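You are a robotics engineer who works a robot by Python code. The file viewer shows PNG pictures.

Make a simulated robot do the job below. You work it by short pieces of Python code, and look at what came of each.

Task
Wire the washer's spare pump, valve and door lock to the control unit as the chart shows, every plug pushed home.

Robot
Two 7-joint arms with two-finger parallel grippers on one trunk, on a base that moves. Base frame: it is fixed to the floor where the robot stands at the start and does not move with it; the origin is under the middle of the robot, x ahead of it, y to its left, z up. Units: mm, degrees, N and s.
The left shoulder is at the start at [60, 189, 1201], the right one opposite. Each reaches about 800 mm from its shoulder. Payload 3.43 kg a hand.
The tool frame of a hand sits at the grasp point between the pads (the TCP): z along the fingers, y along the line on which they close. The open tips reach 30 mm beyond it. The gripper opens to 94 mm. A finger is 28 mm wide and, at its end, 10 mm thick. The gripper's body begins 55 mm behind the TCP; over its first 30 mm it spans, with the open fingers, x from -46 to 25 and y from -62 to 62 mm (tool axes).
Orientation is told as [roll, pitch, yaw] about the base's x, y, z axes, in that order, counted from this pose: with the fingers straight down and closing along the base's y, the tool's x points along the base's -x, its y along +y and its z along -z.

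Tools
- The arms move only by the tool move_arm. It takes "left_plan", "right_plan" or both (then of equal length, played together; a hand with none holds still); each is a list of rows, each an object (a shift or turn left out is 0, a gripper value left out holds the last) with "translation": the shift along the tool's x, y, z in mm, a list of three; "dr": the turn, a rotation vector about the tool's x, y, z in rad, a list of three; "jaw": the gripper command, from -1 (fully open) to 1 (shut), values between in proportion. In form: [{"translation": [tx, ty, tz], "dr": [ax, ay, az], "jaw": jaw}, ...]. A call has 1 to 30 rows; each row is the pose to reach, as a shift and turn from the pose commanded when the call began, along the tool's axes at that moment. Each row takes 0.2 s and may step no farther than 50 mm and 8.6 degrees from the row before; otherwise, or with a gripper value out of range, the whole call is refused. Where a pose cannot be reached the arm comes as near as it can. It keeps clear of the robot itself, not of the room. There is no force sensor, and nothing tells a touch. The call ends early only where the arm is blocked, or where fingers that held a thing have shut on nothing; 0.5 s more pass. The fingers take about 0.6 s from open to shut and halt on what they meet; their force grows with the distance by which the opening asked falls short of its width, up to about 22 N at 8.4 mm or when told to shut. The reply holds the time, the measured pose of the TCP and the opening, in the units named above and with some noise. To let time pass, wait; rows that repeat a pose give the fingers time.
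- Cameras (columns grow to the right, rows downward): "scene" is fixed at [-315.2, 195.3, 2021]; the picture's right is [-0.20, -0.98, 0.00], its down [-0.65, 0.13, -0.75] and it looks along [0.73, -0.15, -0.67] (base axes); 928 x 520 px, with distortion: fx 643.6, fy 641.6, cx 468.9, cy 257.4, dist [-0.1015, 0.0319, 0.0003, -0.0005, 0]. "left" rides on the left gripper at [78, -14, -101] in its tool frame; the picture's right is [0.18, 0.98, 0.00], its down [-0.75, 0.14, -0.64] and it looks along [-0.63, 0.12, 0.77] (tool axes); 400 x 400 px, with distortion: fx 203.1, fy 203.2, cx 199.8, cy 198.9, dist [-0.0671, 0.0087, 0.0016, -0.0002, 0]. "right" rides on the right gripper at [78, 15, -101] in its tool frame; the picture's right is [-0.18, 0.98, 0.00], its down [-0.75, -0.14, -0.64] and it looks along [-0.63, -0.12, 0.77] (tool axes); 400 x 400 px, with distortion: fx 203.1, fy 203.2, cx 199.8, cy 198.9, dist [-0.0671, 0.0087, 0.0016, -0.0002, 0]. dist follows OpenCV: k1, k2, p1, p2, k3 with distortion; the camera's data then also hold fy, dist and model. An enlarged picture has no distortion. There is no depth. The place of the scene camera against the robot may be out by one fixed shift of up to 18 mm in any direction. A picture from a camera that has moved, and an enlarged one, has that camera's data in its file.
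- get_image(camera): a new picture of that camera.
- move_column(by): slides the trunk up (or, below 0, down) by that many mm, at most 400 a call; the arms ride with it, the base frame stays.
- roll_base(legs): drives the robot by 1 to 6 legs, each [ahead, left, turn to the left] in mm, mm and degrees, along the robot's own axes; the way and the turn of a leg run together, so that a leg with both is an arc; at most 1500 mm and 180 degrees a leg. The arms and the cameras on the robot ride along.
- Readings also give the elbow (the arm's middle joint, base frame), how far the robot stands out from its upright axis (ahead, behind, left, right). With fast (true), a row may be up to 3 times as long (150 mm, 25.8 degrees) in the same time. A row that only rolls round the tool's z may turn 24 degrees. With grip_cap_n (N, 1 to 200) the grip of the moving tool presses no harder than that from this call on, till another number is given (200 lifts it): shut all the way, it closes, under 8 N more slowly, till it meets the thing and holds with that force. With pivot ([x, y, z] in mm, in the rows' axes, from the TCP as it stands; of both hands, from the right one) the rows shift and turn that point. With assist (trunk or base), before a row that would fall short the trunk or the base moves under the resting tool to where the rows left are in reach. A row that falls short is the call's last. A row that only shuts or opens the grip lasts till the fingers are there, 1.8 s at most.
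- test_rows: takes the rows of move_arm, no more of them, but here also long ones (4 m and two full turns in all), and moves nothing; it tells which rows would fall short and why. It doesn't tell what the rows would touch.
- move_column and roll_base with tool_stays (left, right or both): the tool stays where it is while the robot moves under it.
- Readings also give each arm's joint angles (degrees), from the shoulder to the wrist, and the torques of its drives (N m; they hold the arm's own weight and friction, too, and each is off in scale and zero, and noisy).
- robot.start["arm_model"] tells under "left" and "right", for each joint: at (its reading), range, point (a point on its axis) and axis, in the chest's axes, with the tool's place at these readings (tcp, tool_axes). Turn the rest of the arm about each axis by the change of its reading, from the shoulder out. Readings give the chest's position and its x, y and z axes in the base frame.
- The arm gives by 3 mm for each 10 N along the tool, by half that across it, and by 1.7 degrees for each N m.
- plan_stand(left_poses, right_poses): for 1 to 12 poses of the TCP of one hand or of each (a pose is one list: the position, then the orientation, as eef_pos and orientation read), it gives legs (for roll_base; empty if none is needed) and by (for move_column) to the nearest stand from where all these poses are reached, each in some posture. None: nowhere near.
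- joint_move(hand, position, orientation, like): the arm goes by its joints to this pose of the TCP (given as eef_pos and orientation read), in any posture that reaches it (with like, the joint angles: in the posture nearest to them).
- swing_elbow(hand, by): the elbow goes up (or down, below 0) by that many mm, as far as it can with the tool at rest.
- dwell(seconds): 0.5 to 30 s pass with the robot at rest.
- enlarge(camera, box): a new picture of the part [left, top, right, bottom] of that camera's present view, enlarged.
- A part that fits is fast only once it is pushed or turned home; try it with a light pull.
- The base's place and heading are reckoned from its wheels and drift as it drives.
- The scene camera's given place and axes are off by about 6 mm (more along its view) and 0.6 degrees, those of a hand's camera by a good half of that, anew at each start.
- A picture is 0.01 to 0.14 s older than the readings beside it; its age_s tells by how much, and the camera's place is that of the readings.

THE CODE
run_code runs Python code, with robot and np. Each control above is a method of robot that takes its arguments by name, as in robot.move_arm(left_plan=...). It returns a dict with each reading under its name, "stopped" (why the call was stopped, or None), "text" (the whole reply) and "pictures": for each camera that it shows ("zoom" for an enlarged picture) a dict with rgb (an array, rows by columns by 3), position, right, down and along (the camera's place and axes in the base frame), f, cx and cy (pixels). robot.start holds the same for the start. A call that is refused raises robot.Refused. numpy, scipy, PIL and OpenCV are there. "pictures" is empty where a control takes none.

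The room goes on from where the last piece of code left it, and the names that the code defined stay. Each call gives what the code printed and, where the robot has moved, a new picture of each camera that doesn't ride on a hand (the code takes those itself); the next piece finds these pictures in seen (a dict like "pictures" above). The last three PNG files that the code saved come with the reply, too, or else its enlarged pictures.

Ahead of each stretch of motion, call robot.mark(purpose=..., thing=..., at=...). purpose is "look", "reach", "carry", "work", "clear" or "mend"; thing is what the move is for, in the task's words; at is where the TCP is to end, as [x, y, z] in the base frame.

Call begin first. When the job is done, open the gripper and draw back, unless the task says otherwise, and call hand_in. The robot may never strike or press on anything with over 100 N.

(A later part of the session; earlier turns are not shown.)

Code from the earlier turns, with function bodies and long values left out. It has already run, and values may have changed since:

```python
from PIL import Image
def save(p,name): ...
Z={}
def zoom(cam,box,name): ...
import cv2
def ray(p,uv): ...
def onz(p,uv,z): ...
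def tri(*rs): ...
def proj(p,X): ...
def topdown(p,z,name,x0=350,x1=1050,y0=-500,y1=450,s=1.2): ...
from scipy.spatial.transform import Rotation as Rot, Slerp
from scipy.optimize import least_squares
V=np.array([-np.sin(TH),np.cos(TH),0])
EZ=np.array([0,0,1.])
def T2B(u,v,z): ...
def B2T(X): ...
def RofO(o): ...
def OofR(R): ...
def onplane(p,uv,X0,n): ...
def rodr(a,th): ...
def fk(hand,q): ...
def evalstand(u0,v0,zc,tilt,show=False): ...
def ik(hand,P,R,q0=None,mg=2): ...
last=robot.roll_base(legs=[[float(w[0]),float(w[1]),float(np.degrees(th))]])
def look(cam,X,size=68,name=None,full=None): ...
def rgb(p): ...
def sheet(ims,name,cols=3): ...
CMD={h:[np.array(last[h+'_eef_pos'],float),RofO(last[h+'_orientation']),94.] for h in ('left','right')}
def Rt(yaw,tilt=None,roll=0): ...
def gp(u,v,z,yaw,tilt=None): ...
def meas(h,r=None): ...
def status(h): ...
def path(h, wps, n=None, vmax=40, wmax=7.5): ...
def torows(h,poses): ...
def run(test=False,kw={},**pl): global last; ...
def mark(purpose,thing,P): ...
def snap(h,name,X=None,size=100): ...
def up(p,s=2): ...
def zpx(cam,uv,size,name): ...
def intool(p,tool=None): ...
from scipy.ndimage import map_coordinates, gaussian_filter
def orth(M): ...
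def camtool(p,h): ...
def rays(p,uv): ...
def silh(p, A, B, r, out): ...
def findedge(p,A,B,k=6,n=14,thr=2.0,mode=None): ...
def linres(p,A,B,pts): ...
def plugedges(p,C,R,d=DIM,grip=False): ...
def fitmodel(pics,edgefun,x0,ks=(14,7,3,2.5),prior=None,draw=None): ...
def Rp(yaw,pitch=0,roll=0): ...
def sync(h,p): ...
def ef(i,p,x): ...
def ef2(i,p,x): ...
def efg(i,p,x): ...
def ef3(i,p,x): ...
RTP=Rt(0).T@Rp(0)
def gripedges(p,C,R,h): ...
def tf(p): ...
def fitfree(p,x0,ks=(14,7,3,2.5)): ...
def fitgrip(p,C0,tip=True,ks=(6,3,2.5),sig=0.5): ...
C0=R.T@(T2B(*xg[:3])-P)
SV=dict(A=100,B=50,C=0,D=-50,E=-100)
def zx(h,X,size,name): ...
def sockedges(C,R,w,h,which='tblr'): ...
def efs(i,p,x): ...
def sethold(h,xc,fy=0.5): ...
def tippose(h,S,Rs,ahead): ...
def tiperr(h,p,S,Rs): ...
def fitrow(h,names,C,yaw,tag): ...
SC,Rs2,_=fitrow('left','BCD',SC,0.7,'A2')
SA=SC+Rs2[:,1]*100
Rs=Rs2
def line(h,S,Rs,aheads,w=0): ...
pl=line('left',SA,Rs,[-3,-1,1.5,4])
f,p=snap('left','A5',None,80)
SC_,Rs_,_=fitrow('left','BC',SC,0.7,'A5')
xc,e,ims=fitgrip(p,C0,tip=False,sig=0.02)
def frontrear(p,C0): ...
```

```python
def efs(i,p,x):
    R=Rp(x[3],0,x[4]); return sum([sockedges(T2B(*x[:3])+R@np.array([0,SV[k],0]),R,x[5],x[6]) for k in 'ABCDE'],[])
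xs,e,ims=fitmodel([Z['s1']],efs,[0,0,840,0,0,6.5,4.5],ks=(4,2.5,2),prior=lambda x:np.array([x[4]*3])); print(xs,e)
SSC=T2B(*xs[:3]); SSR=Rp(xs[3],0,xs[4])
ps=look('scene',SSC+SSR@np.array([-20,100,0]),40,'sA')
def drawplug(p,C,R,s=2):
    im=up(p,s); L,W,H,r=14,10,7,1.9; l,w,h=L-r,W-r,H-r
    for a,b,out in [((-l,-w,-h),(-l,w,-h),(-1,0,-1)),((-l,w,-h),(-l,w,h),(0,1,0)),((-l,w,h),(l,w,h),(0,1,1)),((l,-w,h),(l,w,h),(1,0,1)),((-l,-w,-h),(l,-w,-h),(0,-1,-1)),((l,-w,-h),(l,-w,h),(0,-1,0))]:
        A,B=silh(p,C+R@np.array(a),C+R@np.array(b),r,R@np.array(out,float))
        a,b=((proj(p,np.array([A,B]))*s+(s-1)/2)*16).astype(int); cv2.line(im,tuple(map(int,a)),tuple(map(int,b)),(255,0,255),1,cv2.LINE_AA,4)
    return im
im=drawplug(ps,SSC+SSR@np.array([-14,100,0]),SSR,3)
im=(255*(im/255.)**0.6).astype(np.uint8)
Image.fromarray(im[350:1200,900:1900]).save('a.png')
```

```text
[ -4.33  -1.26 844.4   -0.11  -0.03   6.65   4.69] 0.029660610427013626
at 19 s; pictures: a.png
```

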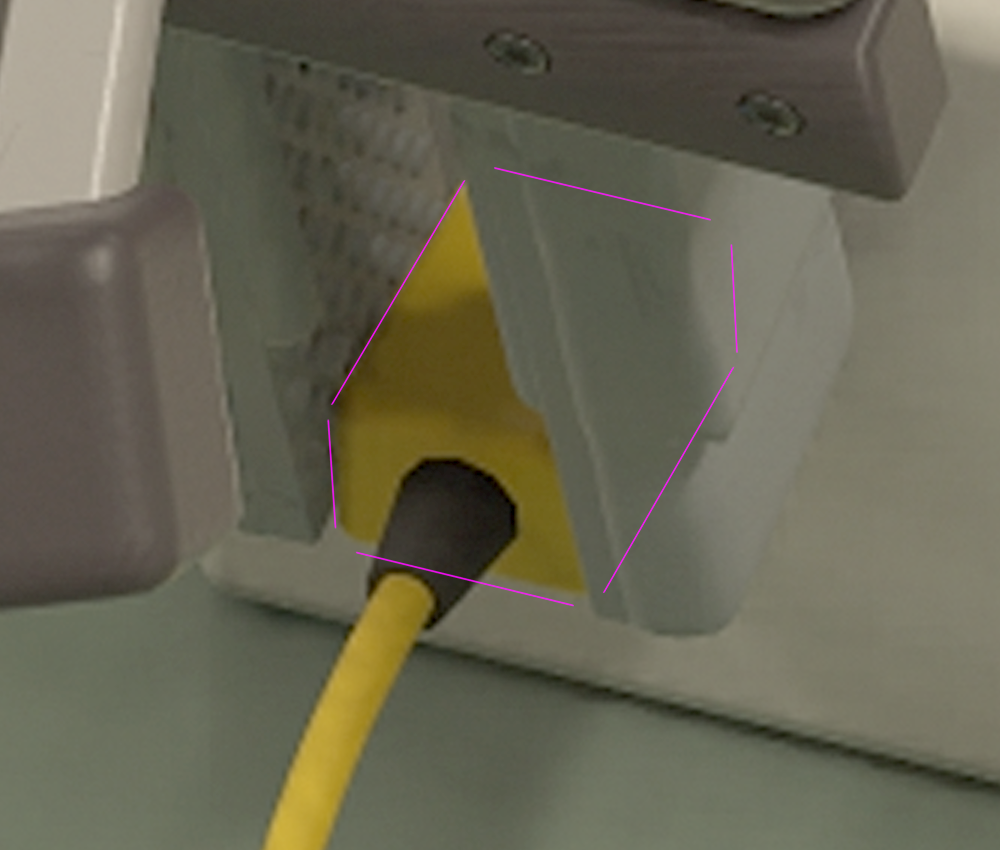

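```python
mark('work','yellow lead plug in socket A, light pull',tippose('left',SA,Rs,12)[0])
run(left=line('left',SA,Rs,[14,10,8.5]))
f,p=snap('left','A6',None,80)
SC_,Rs_,_=fitrow('left','BC',SC,0.7,'A6')
print(tiperr('left',p,SC_+Rs_[:,1]*100,Rs_),frontrear(p,C0))
def sceneplug(v,name='a.png'):
    ps=look('scene',SSC+SSR@np.array([-20,v,0]),40)
    im=drawplug(ps,SSC+SSR@np.array([-14,v,0]),SSR,3)
    im=(255*(im/255.)**0.6).astype(np.uint8)
    Image.fromarray(im[350:1200,900:1900]).resize((600,510)).save(name)
sceneplug(100)
save(robot.enlarge(camera='scene',box=[345,255,505,365])['pictures']['zoom'],'b.png')
```

```text
left grasp pt [-24.91 107.04 849.5 ] cmd [-26.94 106.95 848.9 ] rpy [  0.8 -17.8   1. ] w 18.9 
   q [-7.4, 66.0, 5.6, 77.3, -12.6, 13.7, 18.9] tq [-0.43, -13.86, -8.2, -0.7, -0.15, 1.25, -0.1] chest [357.1, 249.3, 1201.4] stopped None
["left joints allow a turn about the tool's z of: [190.0, -150.0]"]
row [ -8.39   7.36 844.72   0.74   0.41] 0.03294989602553324
(array([13.49,  0.01, -0.86]), array([ 0.22, -0.41, -0.03])) [0.27 0.07]
at 20 s; pictures: scene, a.png, b.png
```

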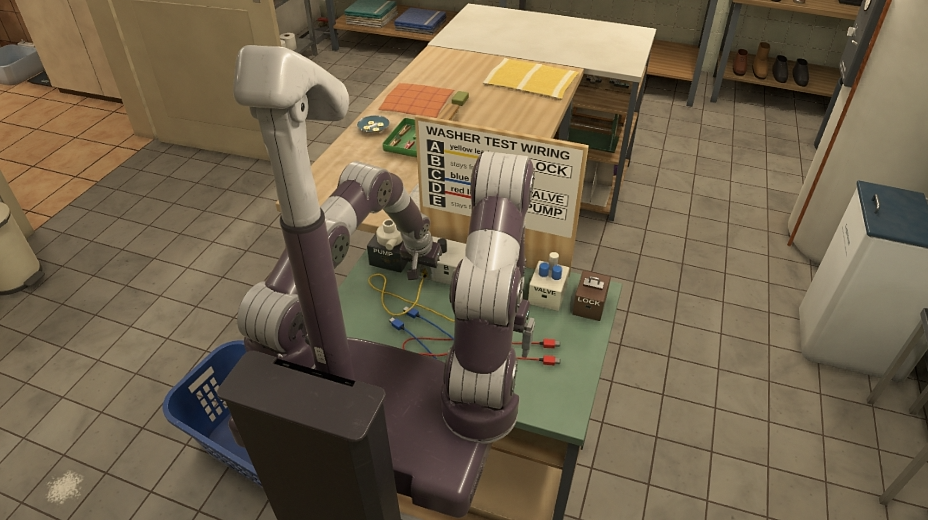

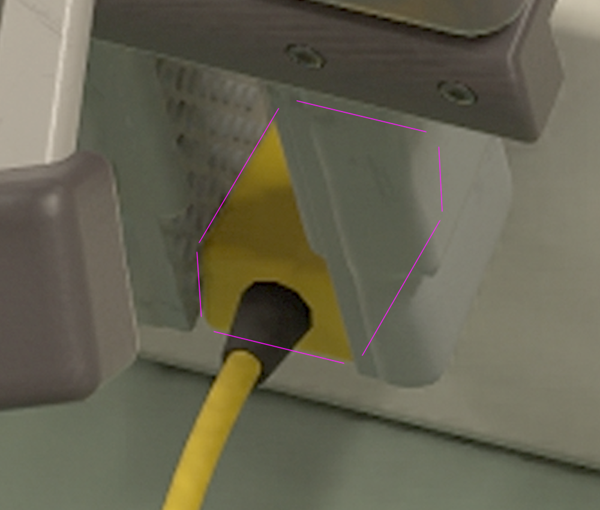

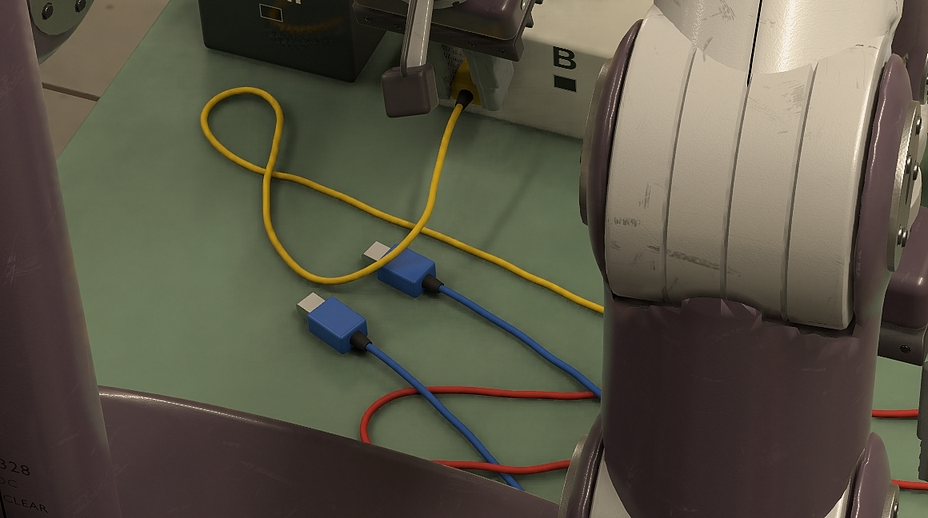

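```python
def okrows(**pl):
    N=max(len(p) for p in pl.values())
    r=robot.test_rows(**{h+'_plan':torows(h,p+[p[-1]]*(N-len(p))) for h,p in pl.items()}); print(N,'rows:',r['text']); return 'every row is in reach' in r['text']
mark('clear','yellow lead plug in socket A',gp(-170,270,930,30)[0])
run(left=line('left',SA,Rs,[8.5],38))
pL=path('left',[gp(-42,108,885,1),gp(-100,180,925,14),(*gp(-170,270,930,30),40)])
pR=path('right',[(*gp(-215,-135,930,-55,10),60),(*gp(-141,-76,850,-101),40)])
if okrows(left=pL,right=pR):
    mark('reach','yellow lead, second plug',gp(-141,-76,812,-101)[0]); run(left=pL,right=pR)
    f,p=snap('right','y2h',T2B(-141,-78,807),80)
    sheet([up(f),up(p)],'a.png',2)
```

```text
left grasp pt [-27.08 107.24 849.02] cmd [-26.94 106.95 848.9 ] rpy [  0.6 -17.1   1.1] w 37.9 
   q [-7.3, 66.2, 5.4, 77.4, -11.0, 14.2, 17.4] tq [1.23, -16.11, -10.04, -2.62, -0.43, -0.03, -0.04] chest [355.3, 248.9, 1200.2] stopped None
["left joints allow a turn about the tool's z of: [190.0, -150.0]"]
19 rows: every row is in reach
left grasp pt [-169.5   271.06  932.01] cmd [-170.  270.  930.] rpy [ -0.  -17.9  30.1] w 37.9 
   q [12.2, 22.3, 40.5, 96.3, -54.9, 6.2, 70.6] tq [0.87, -10.41, -9.26, -2.54, -0.38, 0.18, -0.04] chest [354.6, 250.0, 1200.7] stopped None
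right grasp pt [-141.34  -76.97  849.73] cmd [-141.  -76.  850.] rpy [   0.1  -18.  -100.9] w 41.5 
   q [-25.4, 56.3, 29.9, 57.5, -19.1, 49.0, 141.7] tq [-0.42, -16.84, -9.7, -3.0, -0.17, 0.14, 0.02] chest [354.6, 250.0, 1200.7] stopped None
["left joints allow a turn about the tool's z of: [310.0, -140.0]", "right joints allow a turn about the tool's z of: [30.0, -310.0]"]
at 25 s; pictures: scene, a.png
```

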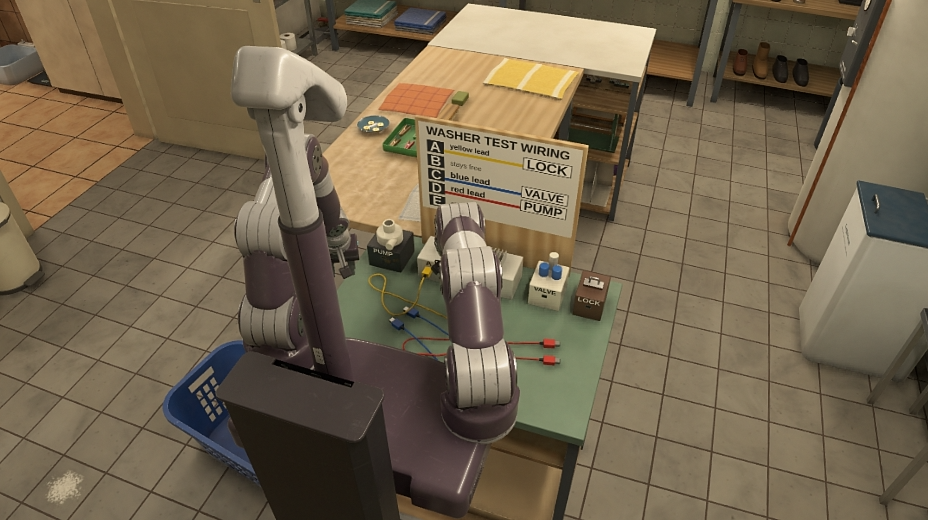

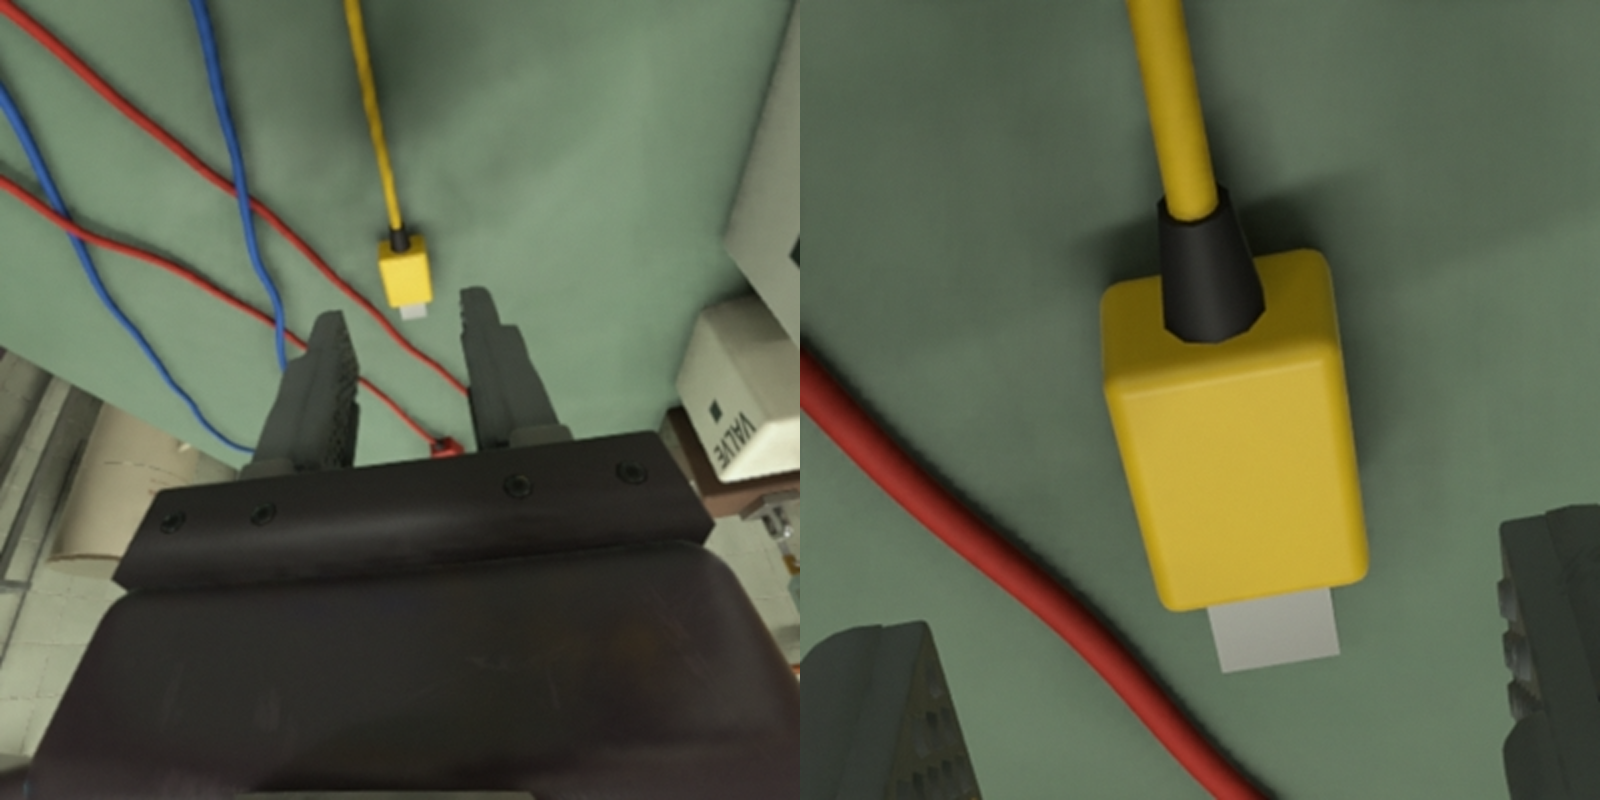

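```python
def fingercal(h,obs):
    # obs: (picture, pixel, side, width, corner 0 rear / 1 front)
    def f(x):
        return np.concatenate([ (proj(intool(p,camtool(p,h)),np.array([x[c],x[3]+s*(w/2+x[4]),x[2]]))[0]-uv)/p['f']*1000 for p,uv,s,w,c in obs])
    s=least_squares(f,[17,-10,30,0,0.7]); return s.x,np.abs(s.fun).max()
A=np.array
print('L',fingercal('left',[(Z['fl1'],A((410,103))/1.5,-1,41.1,0),(Z['fl2'],A((259,83))/1.5,1,41.1,0),(Z['fl2'],A((168,358))/1.5,1,41.1,1),(Z['l2'],A((517,274))/2,1,93.9,0),(Z['l2'],A((458,402))/2,1,93.9,1)]))
print('R',fingercal('right',[(Z['fr1'],A((349,64))/1.5,-1,93.8,0),(Z['fr1'],A((457,309))/1.5,-1,93.8,1),(Z['fr2'],A((167,82))/1.5,1,93.8,0),(Z['fr2'],A((157,362))/1.5,1,93.8,1),(Z['y2h'],A((128,620))/2,-1,41.5,0),(Z['y2h'],A((699,522))/2,1,41.5,0)]))
c=B2T(onz(Z['y2h'],(221,240),814)); print(c)
x,e,ims=fitfree(Z['y2h'],[c[0],c[1],807,-101]); print(x,e); xh=x
sheet(ims,'a.png',1)
sceneplug(100,'b.png')
```

```text
L (array([18.81, -8.2 , 25.77, -0.87,  0.51]), np.float64(1.7840305447706442))
R (array([ 13.34, -13.78,  33.08,   2.35,   0.6 ]), np.float64(2.0916130335315355))
[-138.59  -81.58  814.  ]
[-139.71  -85.93  803.54 -101.55] 0.14930638397554213
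at 25 s; pictures: a.png, b.png
```

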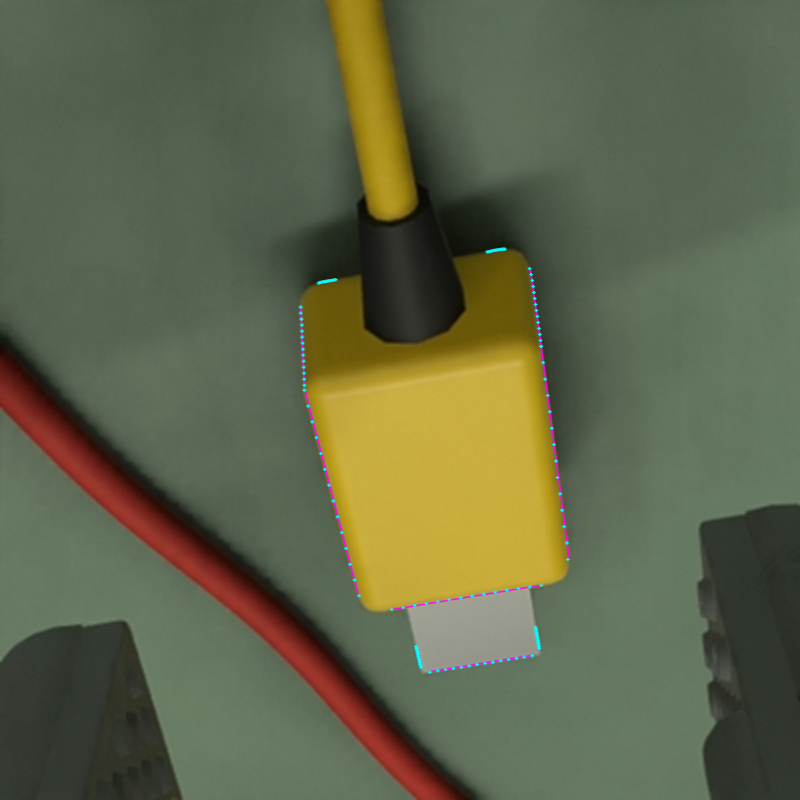

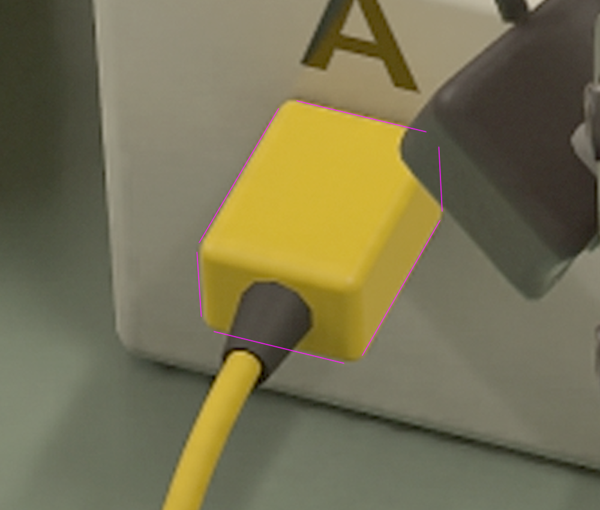

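```python
INH={'left':np.array([0.9,-0.7,28.0]),'right':np.array([-4.7,2.35,34.8])}
def grasppose(h,x,dz=0):
    R=Rt(x[3]); return T2B(x[0],x[1],x[2]+dz)-R@INH[h],R
def descend(h,hp,x,name,thing,w=36):
    sync(h,hp); g=grasppose(h,x)
    pl=path(h,[(*grasppose(h,x,16),w),g],n=5)
    if not okrows(**{h:pl}): return None
    mark('reach',thing,g[0]); run(**{h:pl})
    f,p=snap(h,name,T2B(*x[:3]),90)
    xg,e,ims=fitfree(p,x); P,R=camtool(p,h); C=R.T@(T2B(*xg[:3])-P)
    print('plug',xg,e,'in hand',C,'want',INH[h],np.degrees(Rot.from_matrix(RTP.T@R.T@Rp(xg[3])).as_rotvec()))
    sheet([up(f),ims[0]],'a.png',2)
    return C
C0=descend('right',Z['y2h'],xh,'y2g','yellow lead, second plug')
```

```text
5 rows: every row is in reach
right grasp pt [-139.79  -76.62  812.04] cmd [-140.39  -77.5   813.31] rpy [   0.1  -18.1 -101.5] w 36.7 
   q [-25.3, 63.7, 28.6, 52.4, -19.3, 48.2, 142.4] tq [-0.48, -17.35, -9.31, -2.68, -0.16, 0.08, 0.04] chest [354.7, 250.0, 1200.7] stopped None
["right joints allow a turn about the tool's z of: [30.0, -310.0]"]
plug [-138.64  -86.08  802.66 -101.46] 0.11042040437484592 in hand [-4.73  1.9  34.76] want [-4.7   2.35 34.8 ] [-0.02  0.2  -0.14]
at 27 s; pictures: scene, a.png
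```

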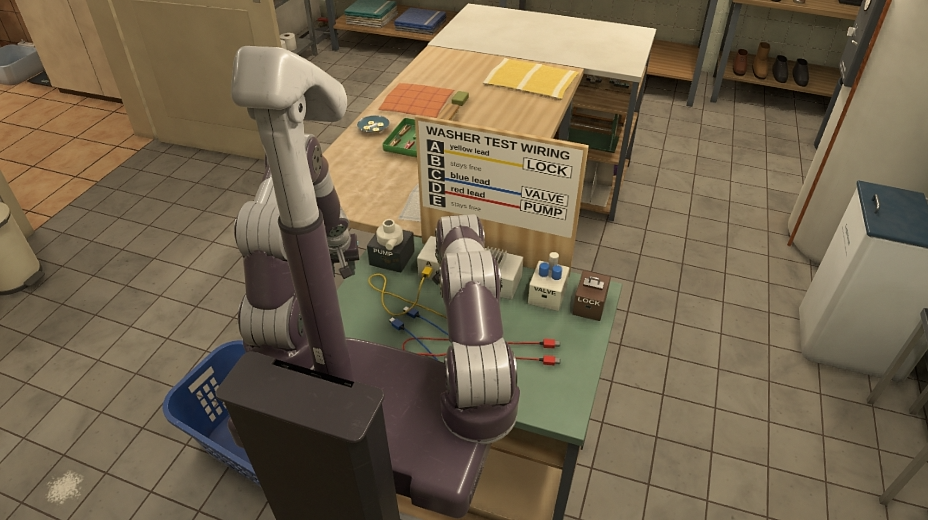

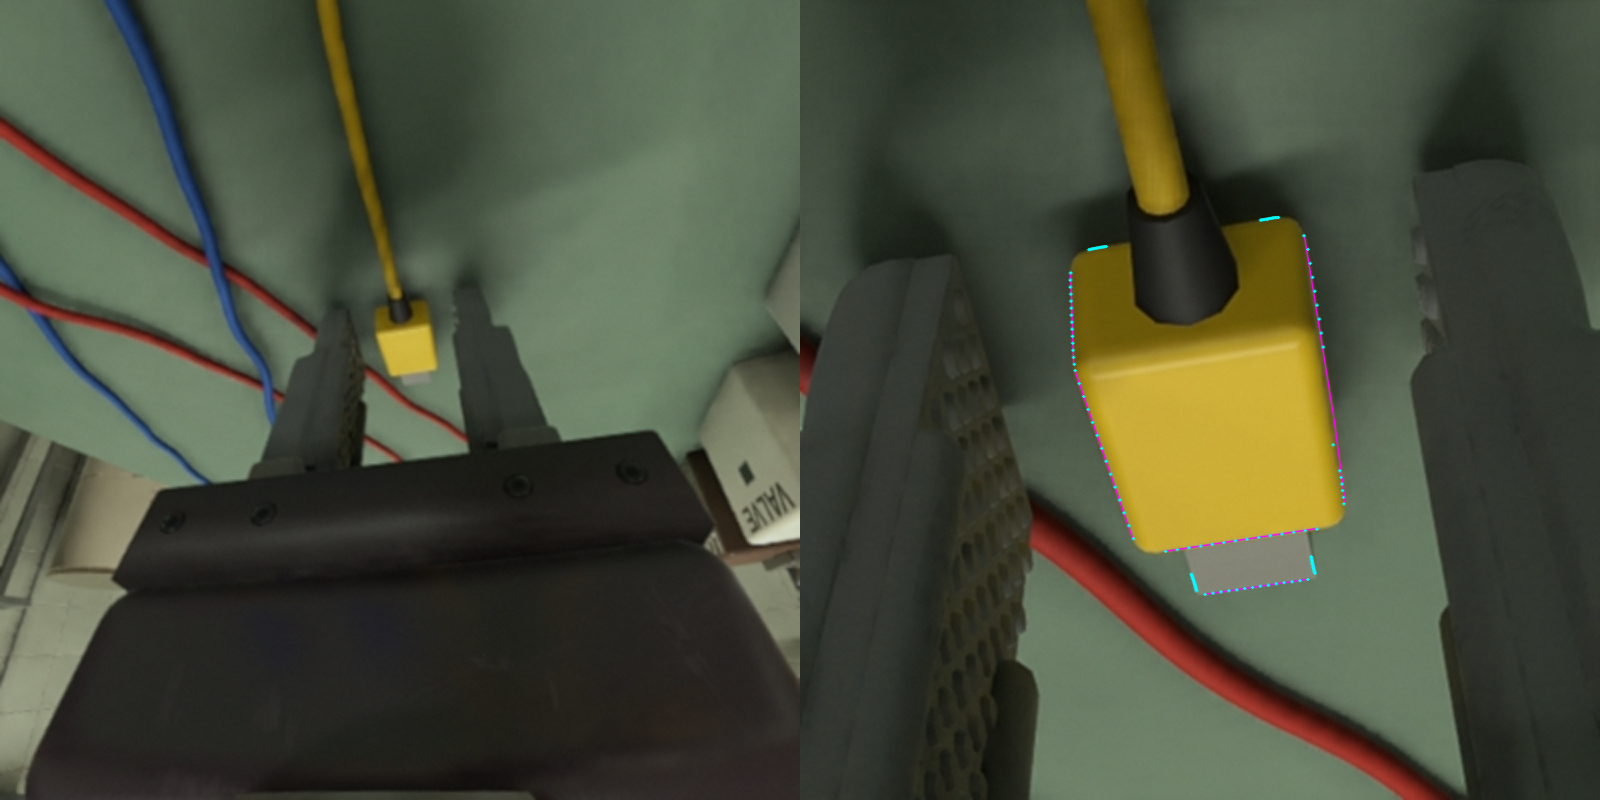

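```python
def grip(h,name,C0):
    run(**{h:[(CMD[h][0],CMD[h][1],0)]})
    f,p=snap(h,name,CMD[h][0]+CMD[h][1]@(INH[h]-[3,0,3]),80)
    xc,e,ims=fitgrip(p,C0,sig=0.1); print('grip',xc,e,frontrear(p,C0)); return xc
xc=grip('right','y2c',C0)
pl=path('right',[gp(-132,-90,840,-98),gp(-88,-190,858,-72),gp(-68,-295,856,-35),gp(-49,-328,850.5,0.5)])
if 17.5<last['right_width']<20.5 and okrows(right=pl):
    mark('carry','yellow lead plug to LOCK socket',pl[-1][0]); run(right=pl)
    f,p=snap('right','K1',CMD['right'][0]+CMD['right'][1]@(INH['right']-[6,0,3]),80)
    xc,e,ims=fitgrip(p,C0,sig=0.1); print(xc,e,frontrear(p,C0))
    sheet([up(f),ims[0]],'a.png',2)
    save(robot.enlarge(camera='scene',box=[345,245,625,400])['pictures']['zoom'],'b.png')
```

```text
right grasp pt [-139.68  -76.17  812.08] cmd [-140.39  -77.5   813.31] rpy [  -0.3  -17.6 -101.3] w 19.0 
   q [-25.1, 63.7, 28.5, 52.4, -18.7, 48.1, 141.7] tq [-0.45, -16.86, -9.45, -2.98, -0.19, 0.11, 0.07] chest [354.7, 250.0, 1200.7] stopped None
["right joints allow a turn about the tool's z of: [30.0, -310.0]"]
grip [-5.49  2.12 34.85  0.22 -0.34 -0.1 ] 0.1266169069360905 [-0.61  0.59]
19 rows: every row is in reach
right grasp pt [ -48.75 -327.74  848.45] cmd [ -49.  -328.   850.5] rpy [  0.  -18.2   0.2] w 19.2 
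   q [14.6, 61.4, 10.6, 81.8, 26.2, 9.6, -38.7] tq [-0.57, -16.96, -9.8, -2.9, 0.02, -0.48, 0.04] chest [354.7, 249.3, 1202.6] stopped None
["right joints allow a turn about the tool's z of: [210.0, -140.0]"]
[-4.97  2.01 34.12  0.49  0.21 -0.12] 0.06120675728128607 [-0.53  0.49]
at 32 s; pictures: scene, a.png, b.png
```

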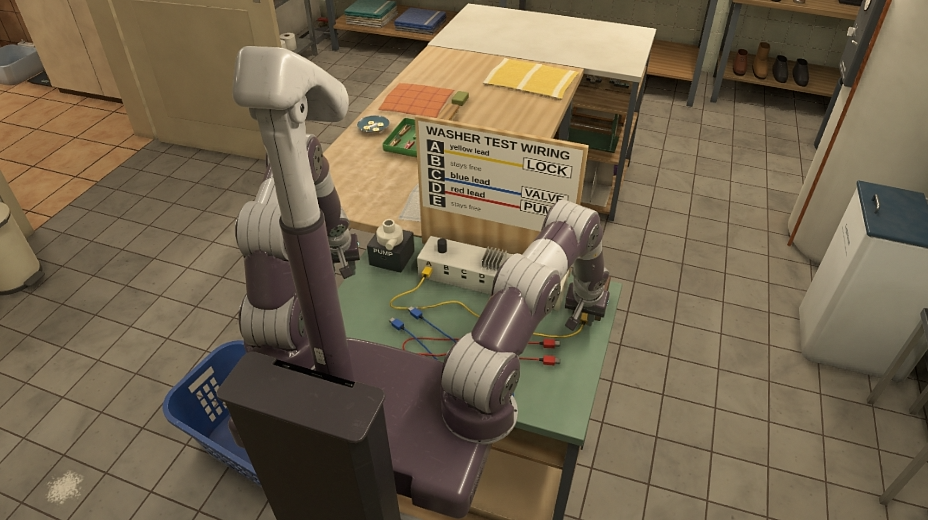

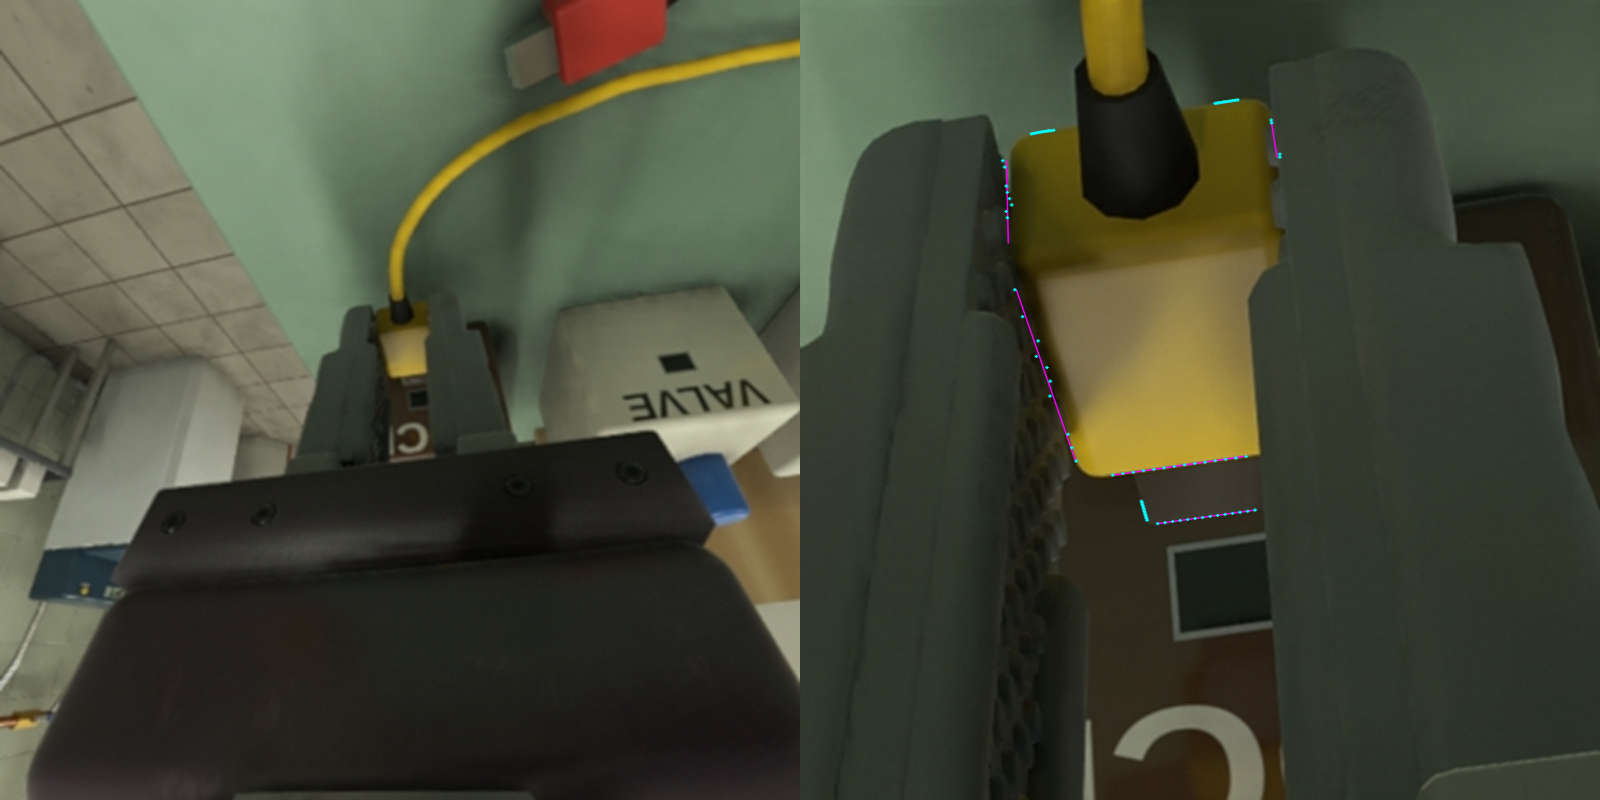

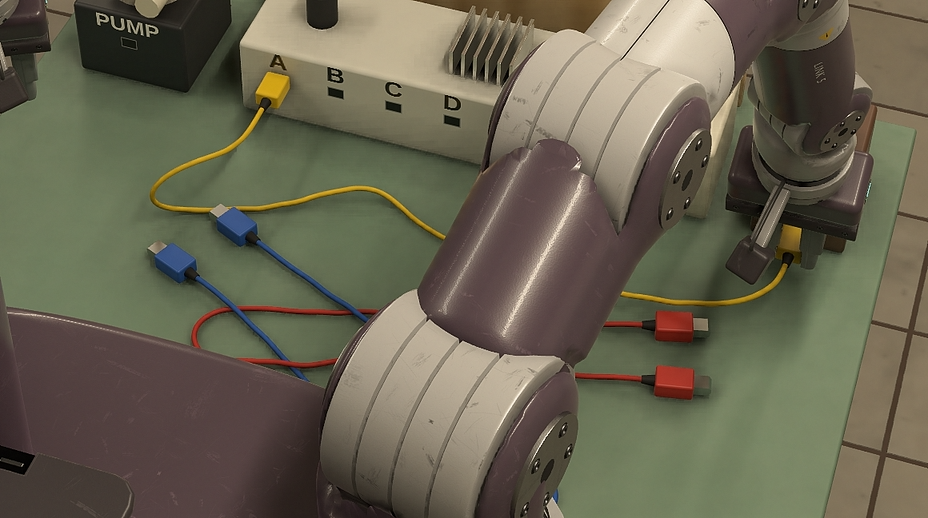

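```python
def symcenter(p,uv,a=(20,14)):
    g=gaussian_filter(rgb(p).astype(float).mean(2),0.7); yy,xx=np.mgrid[-a[1]:a[1]+1,-a[0]:a[0]+1]; yy=yy+0.23*xx
    f=lambda c:(map_coordinates(g,[c[1]+yy,c[0]+xx],order=3)-map_coordinates(g,[c[1]-yy,c[0]-xx],order=3)).ravel()
    return least_squares(f,np.array(uv,float),diff_step=1e-4).x
REL={}
for n,k,uv,a in [('C','s1',(630.5,385.5),(18,11)),('E','s2',(174,262),(18,11)),('PUMP','s1',(169.5,274.5),(17,10)),('VALVE','s2',(428,322.5),(19,12)),('VALVE','lock2',(250,318),(22,14)),('LOCK','lock2',(552,391),(23,15))]:
    c=symcenter(Z[k],uv,a); REL[n]=SSR.T@(onplane(Z[k],c,SSC,SSR[:,2])-SSC); print(n,k,c,REL[n])
for n in ('PUMP','VALVE','LOCK'): SV[n]=REL[n][1]
def fitsocks(h,items,S,yaw,tag,ref,ks=(12,6,3,2.5),pw=(3,3)):
    # items: (name, edges); S: guess of socket ref
    pics=[zx(h,S+Rp(yaw)@np.array([0,SV[k]-SV[ref],0]),68,tag+k) for k,_ in items]
    def efs(i,p,x):
        R=Rp(x[3],0,x[4]); return sockedges(T2B(*x[:3])+R@np.array([0,SV[items[i][0]]-SV[ref],0]),R,6.49,4.48,items[i][1])
    x,e,ims=fitmodel(pics,efs,[*B2T(S),yaw,0],ks=ks,prior=lambda x:np.array([(x[3]-0.5)*pw[0],x[4]*pw[1]])*0.1); print('sockets',ref,x,e)
    return T2B(*x[:3]),Rp(x[3],0,x[4]),ims
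Sv=onz(Z['K1f'],(338,181),841); print(B2T(Sv))
S,Rs,ims=fitsocks('right',[('LOCK','tbr'),('VALVE','tblr')],Sv+V*(SV['LOCK']-SV['VALVE']),0.5,'K1','LOCK')
sheet(ims,'a.png',2)
```

```text
C s1 [629.91 385.24] [-0.01 -0.01 -0.  ]
E s2 [173.89 261.19] [ -0.08 -99.88  -0.  ]
PUMP s1 [168.69 274.33] [  0.   235.06  -0.  ]
VALVE s2 [427.5  322.18] [  -0.09 -219.76   -0.  ]
VALVE lock2 [249.53 317.54] [  -0.03 -219.76   -0.  ]
LOCK lock2 [551.82 390.16] [   0.   -334.58   -0.  ]
[  -2.19 -210.64  841.  ]
sockets LOCK [  -1.67 -325.5   841.      0.42    0.25] 0.05204717211114286
at 32 s; pictures: a.png
```

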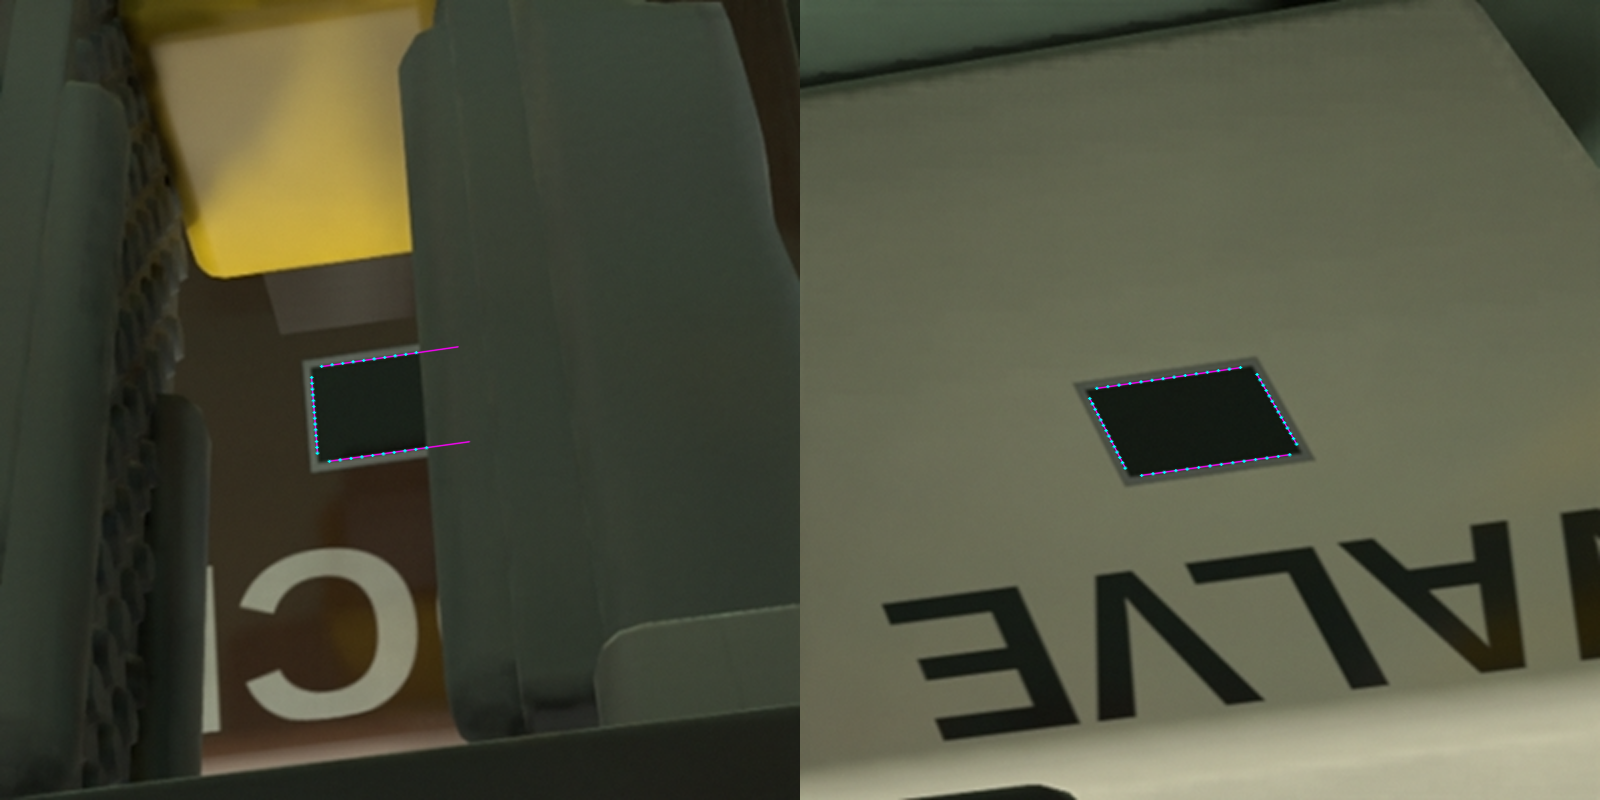

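```python
sethold('right',np.array([-5.1,2.05,34.35,0.3,0.1,-0.1]))
ZB=-0.6
def align(h,p,S,Rs,items,tag,ref,thing,C0):
    print('before',tiperr(h,p,S,Rs)); sync(h,p)
    pl=path(h,[tippose(h,S+ZB*EZ,Rs,-4)],n=4)
    mark('carry',thing,pl[-1][0]); run(**{h:pl})
    return check(h,S,items,tag,ref,C0)
def check(h,S,items,tag,ref,C0):
    f,p=snap(h,tag,meas(h)[0]+meas(h)[1]@(INH[h]-[6,0,3]),80)
    S,Rs,ims=fitsocks(h,items,S,0.5,tag,ref,ks=(16,8,4,2.5))
    print(tag,'tip error',tiperr(h,p,S,Rs),'slip',frontrear(p,C0))
    sheet([up(f,1.5),up(p,1.5)]+[cv2.resize(i,(600,600),interpolation=cv2.INTER_AREA) for i in ims[:2]],'a.png',2)
    return S,Rs
S,Rs=align('right',Z['K1'],S,Rs,[('LOCK','tr'),('VALVE','tblr')],'K2','LOCK','yellow lead plug to LOCK socket',C0)
```

```text
before (array([-14.02,  -0.73,  -2.06]), array([-0.05, -0.04, -0.25]))
right grasp pt [ -39.57 -327.04  849.5 ] cmd [ -40.02 -327.83  849.6 ] rpy [  0.4 -17.8   0.6] w 19.1 
   q [14.4, 63.2, 8.5, 79.9, 23.3, 11.9, -35.9] tq [-0.08, -16.76, -10.27, -3.29, 0.03, -0.36, 0.03] chest [354.8, 249.3, 1202.6] stopped None
["right joints allow a turn about the tool's z of: [210.0, -140.0]"]
sockets LOCK [   0.94 -326.41  840.99    0.54    0.19] 0.03648929337019291
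K2 tip error (array([-4.9 ,  1.63, -0.89]), array([0.38, 0.22, 0.18])) slip [-0.51  0.48]
at 33 s; pictures: scene, a.png
```

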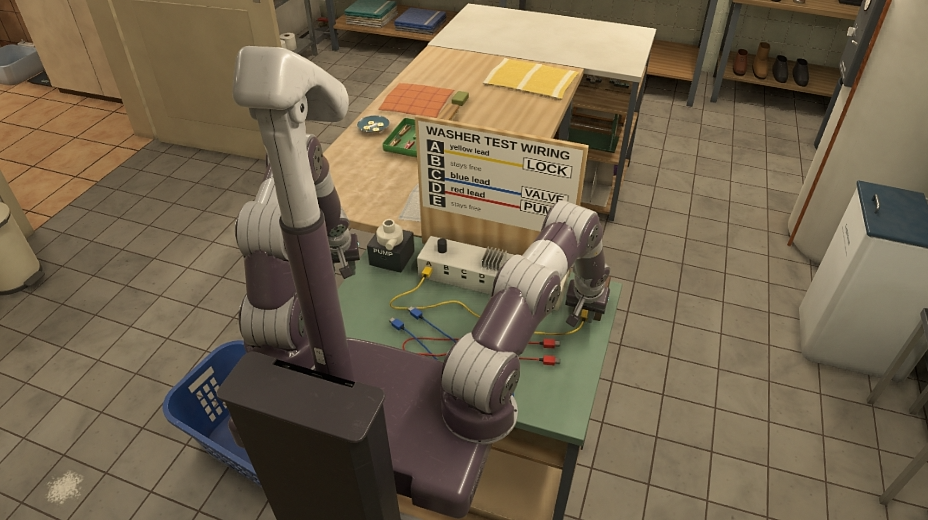

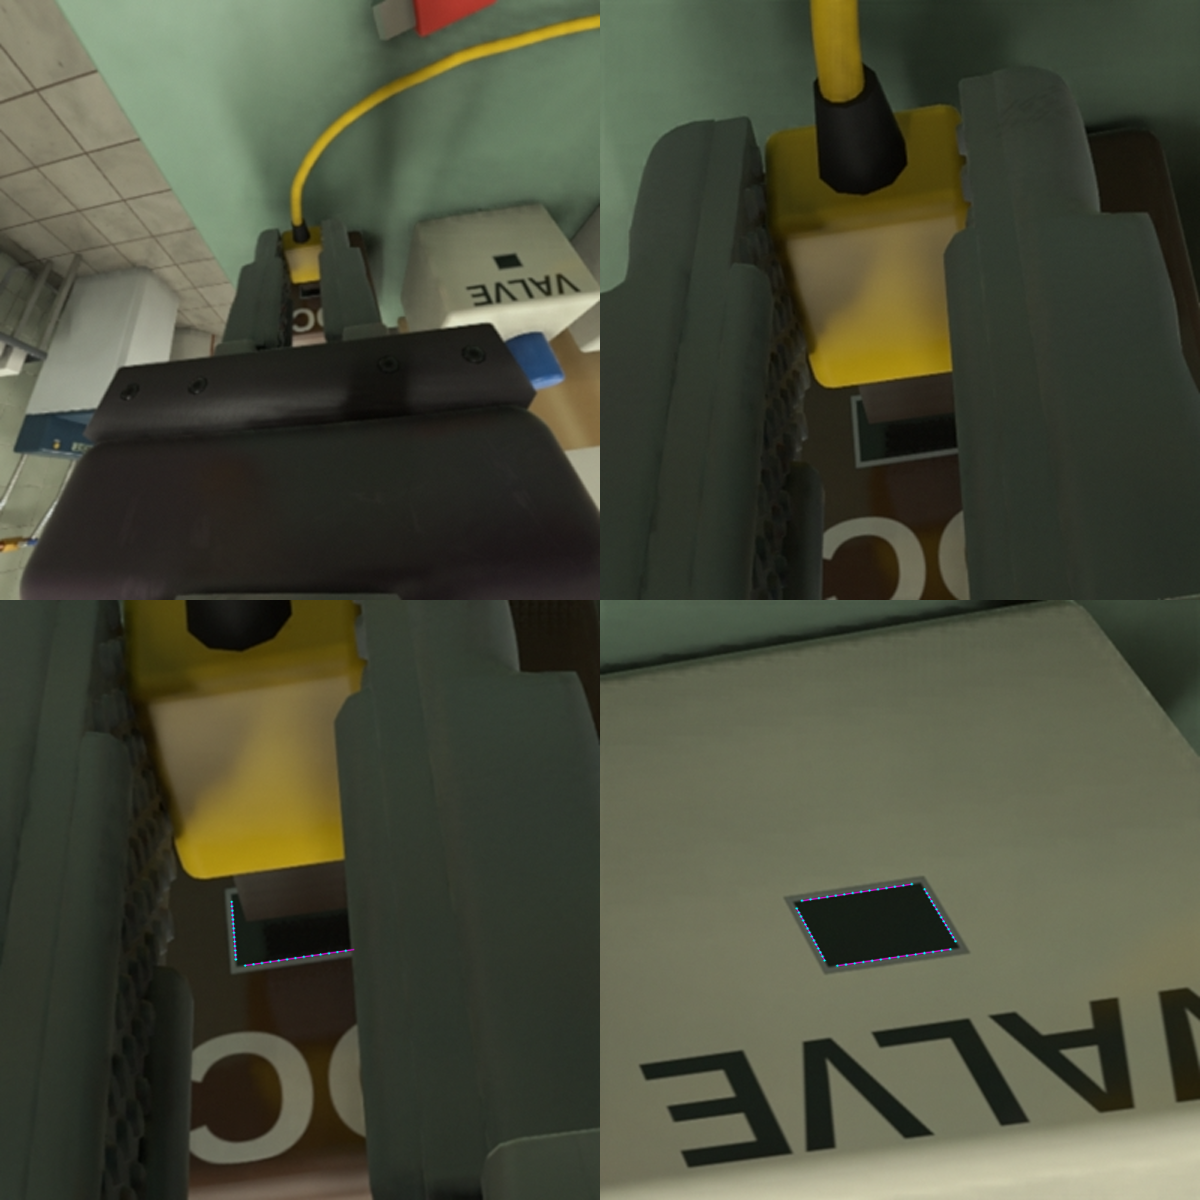

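```python
def insert(h,p,S,Rs,items,tag,ref,thing,C0):
    sync(h,p); S0=S+ZB*EZ
    mark('work',thing,tippose(h,S0,Rs,13)[0])
    run(**{h:line(h,S0,Rs,[-3.2,-1.2,2,6])})
    S1,R1=check(h,S,items,tag+'a',ref,C0); e=tiperr(h,Z[tag+'a'],S1,R1)[0]
    if e[0]<4 or abs(last[h+'_joint torques'][5])>1.3: print('NOT IN'); return False
    run(**{h:line(h,S0,Rs,[10,14,17.5,20])})
    check(h,S,items,tag+'b',ref,C0); return True
insert('right',Z['K2'],S,Rs,[('VALVE','tblr')],'K3','LOCK','yellow lead plug into LOCK socket',C0)
sceneplug(SV['LOCK'],'b.png')
```

```text
right grasp pt [ -30.75 -327.8   850.01] cmd [ -27.42 -328.72  849.59] rpy [ -0.2 -17.9   0.7] w 19.1 
   q [14.0, 65.2, 6.5, 78.2, 17.8, 13.1, -30.3] tq [-0.85, -18.66, -11.55, -4.61, 0.07, -1.22, 0.07] chest [354.2, 249.8, 1202.6] stopped None
["right joints allow a turn about the tool's z of: [200.0, -140.0]"]
sockets LOCK [  -0.07 -326.36  841.89    0.22    0.21] 0.02619590432963892
K3a tip error (array([ 5.11,  0.06, -0.87]), array([-0.23,  0.18,  0.38])) slip [-0.53  0.4 ]
right grasp pt [ -20.3  -326.6   850.14] cmd [ -13.42 -328.59  849.59] rpy [ -0.1 -17.3   0.7] w 19.1 
   q [13.6, 67.8, 4.5, 75.0, 13.7, 16.3, -25.7] tq [-2.19, -20.78, -15.49, -8.51, 0.28, -3.36, 0.06] chest [354.0, 250.8, 1200.2] stopped None
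["right joints allow a turn about the tool's z of: [200.0, -140.0]"]
sockets LOCK [  -0.57 -324.6   841.49    0.28    0.22] 0.025758413688180264
K3b tip error (array([13.88,  0.06, -1.08]), array([-0.16,  0.69,  0.36])) slip [-0.53  0.39]
at 36 s; pictures: scene, a.png, b.png
```

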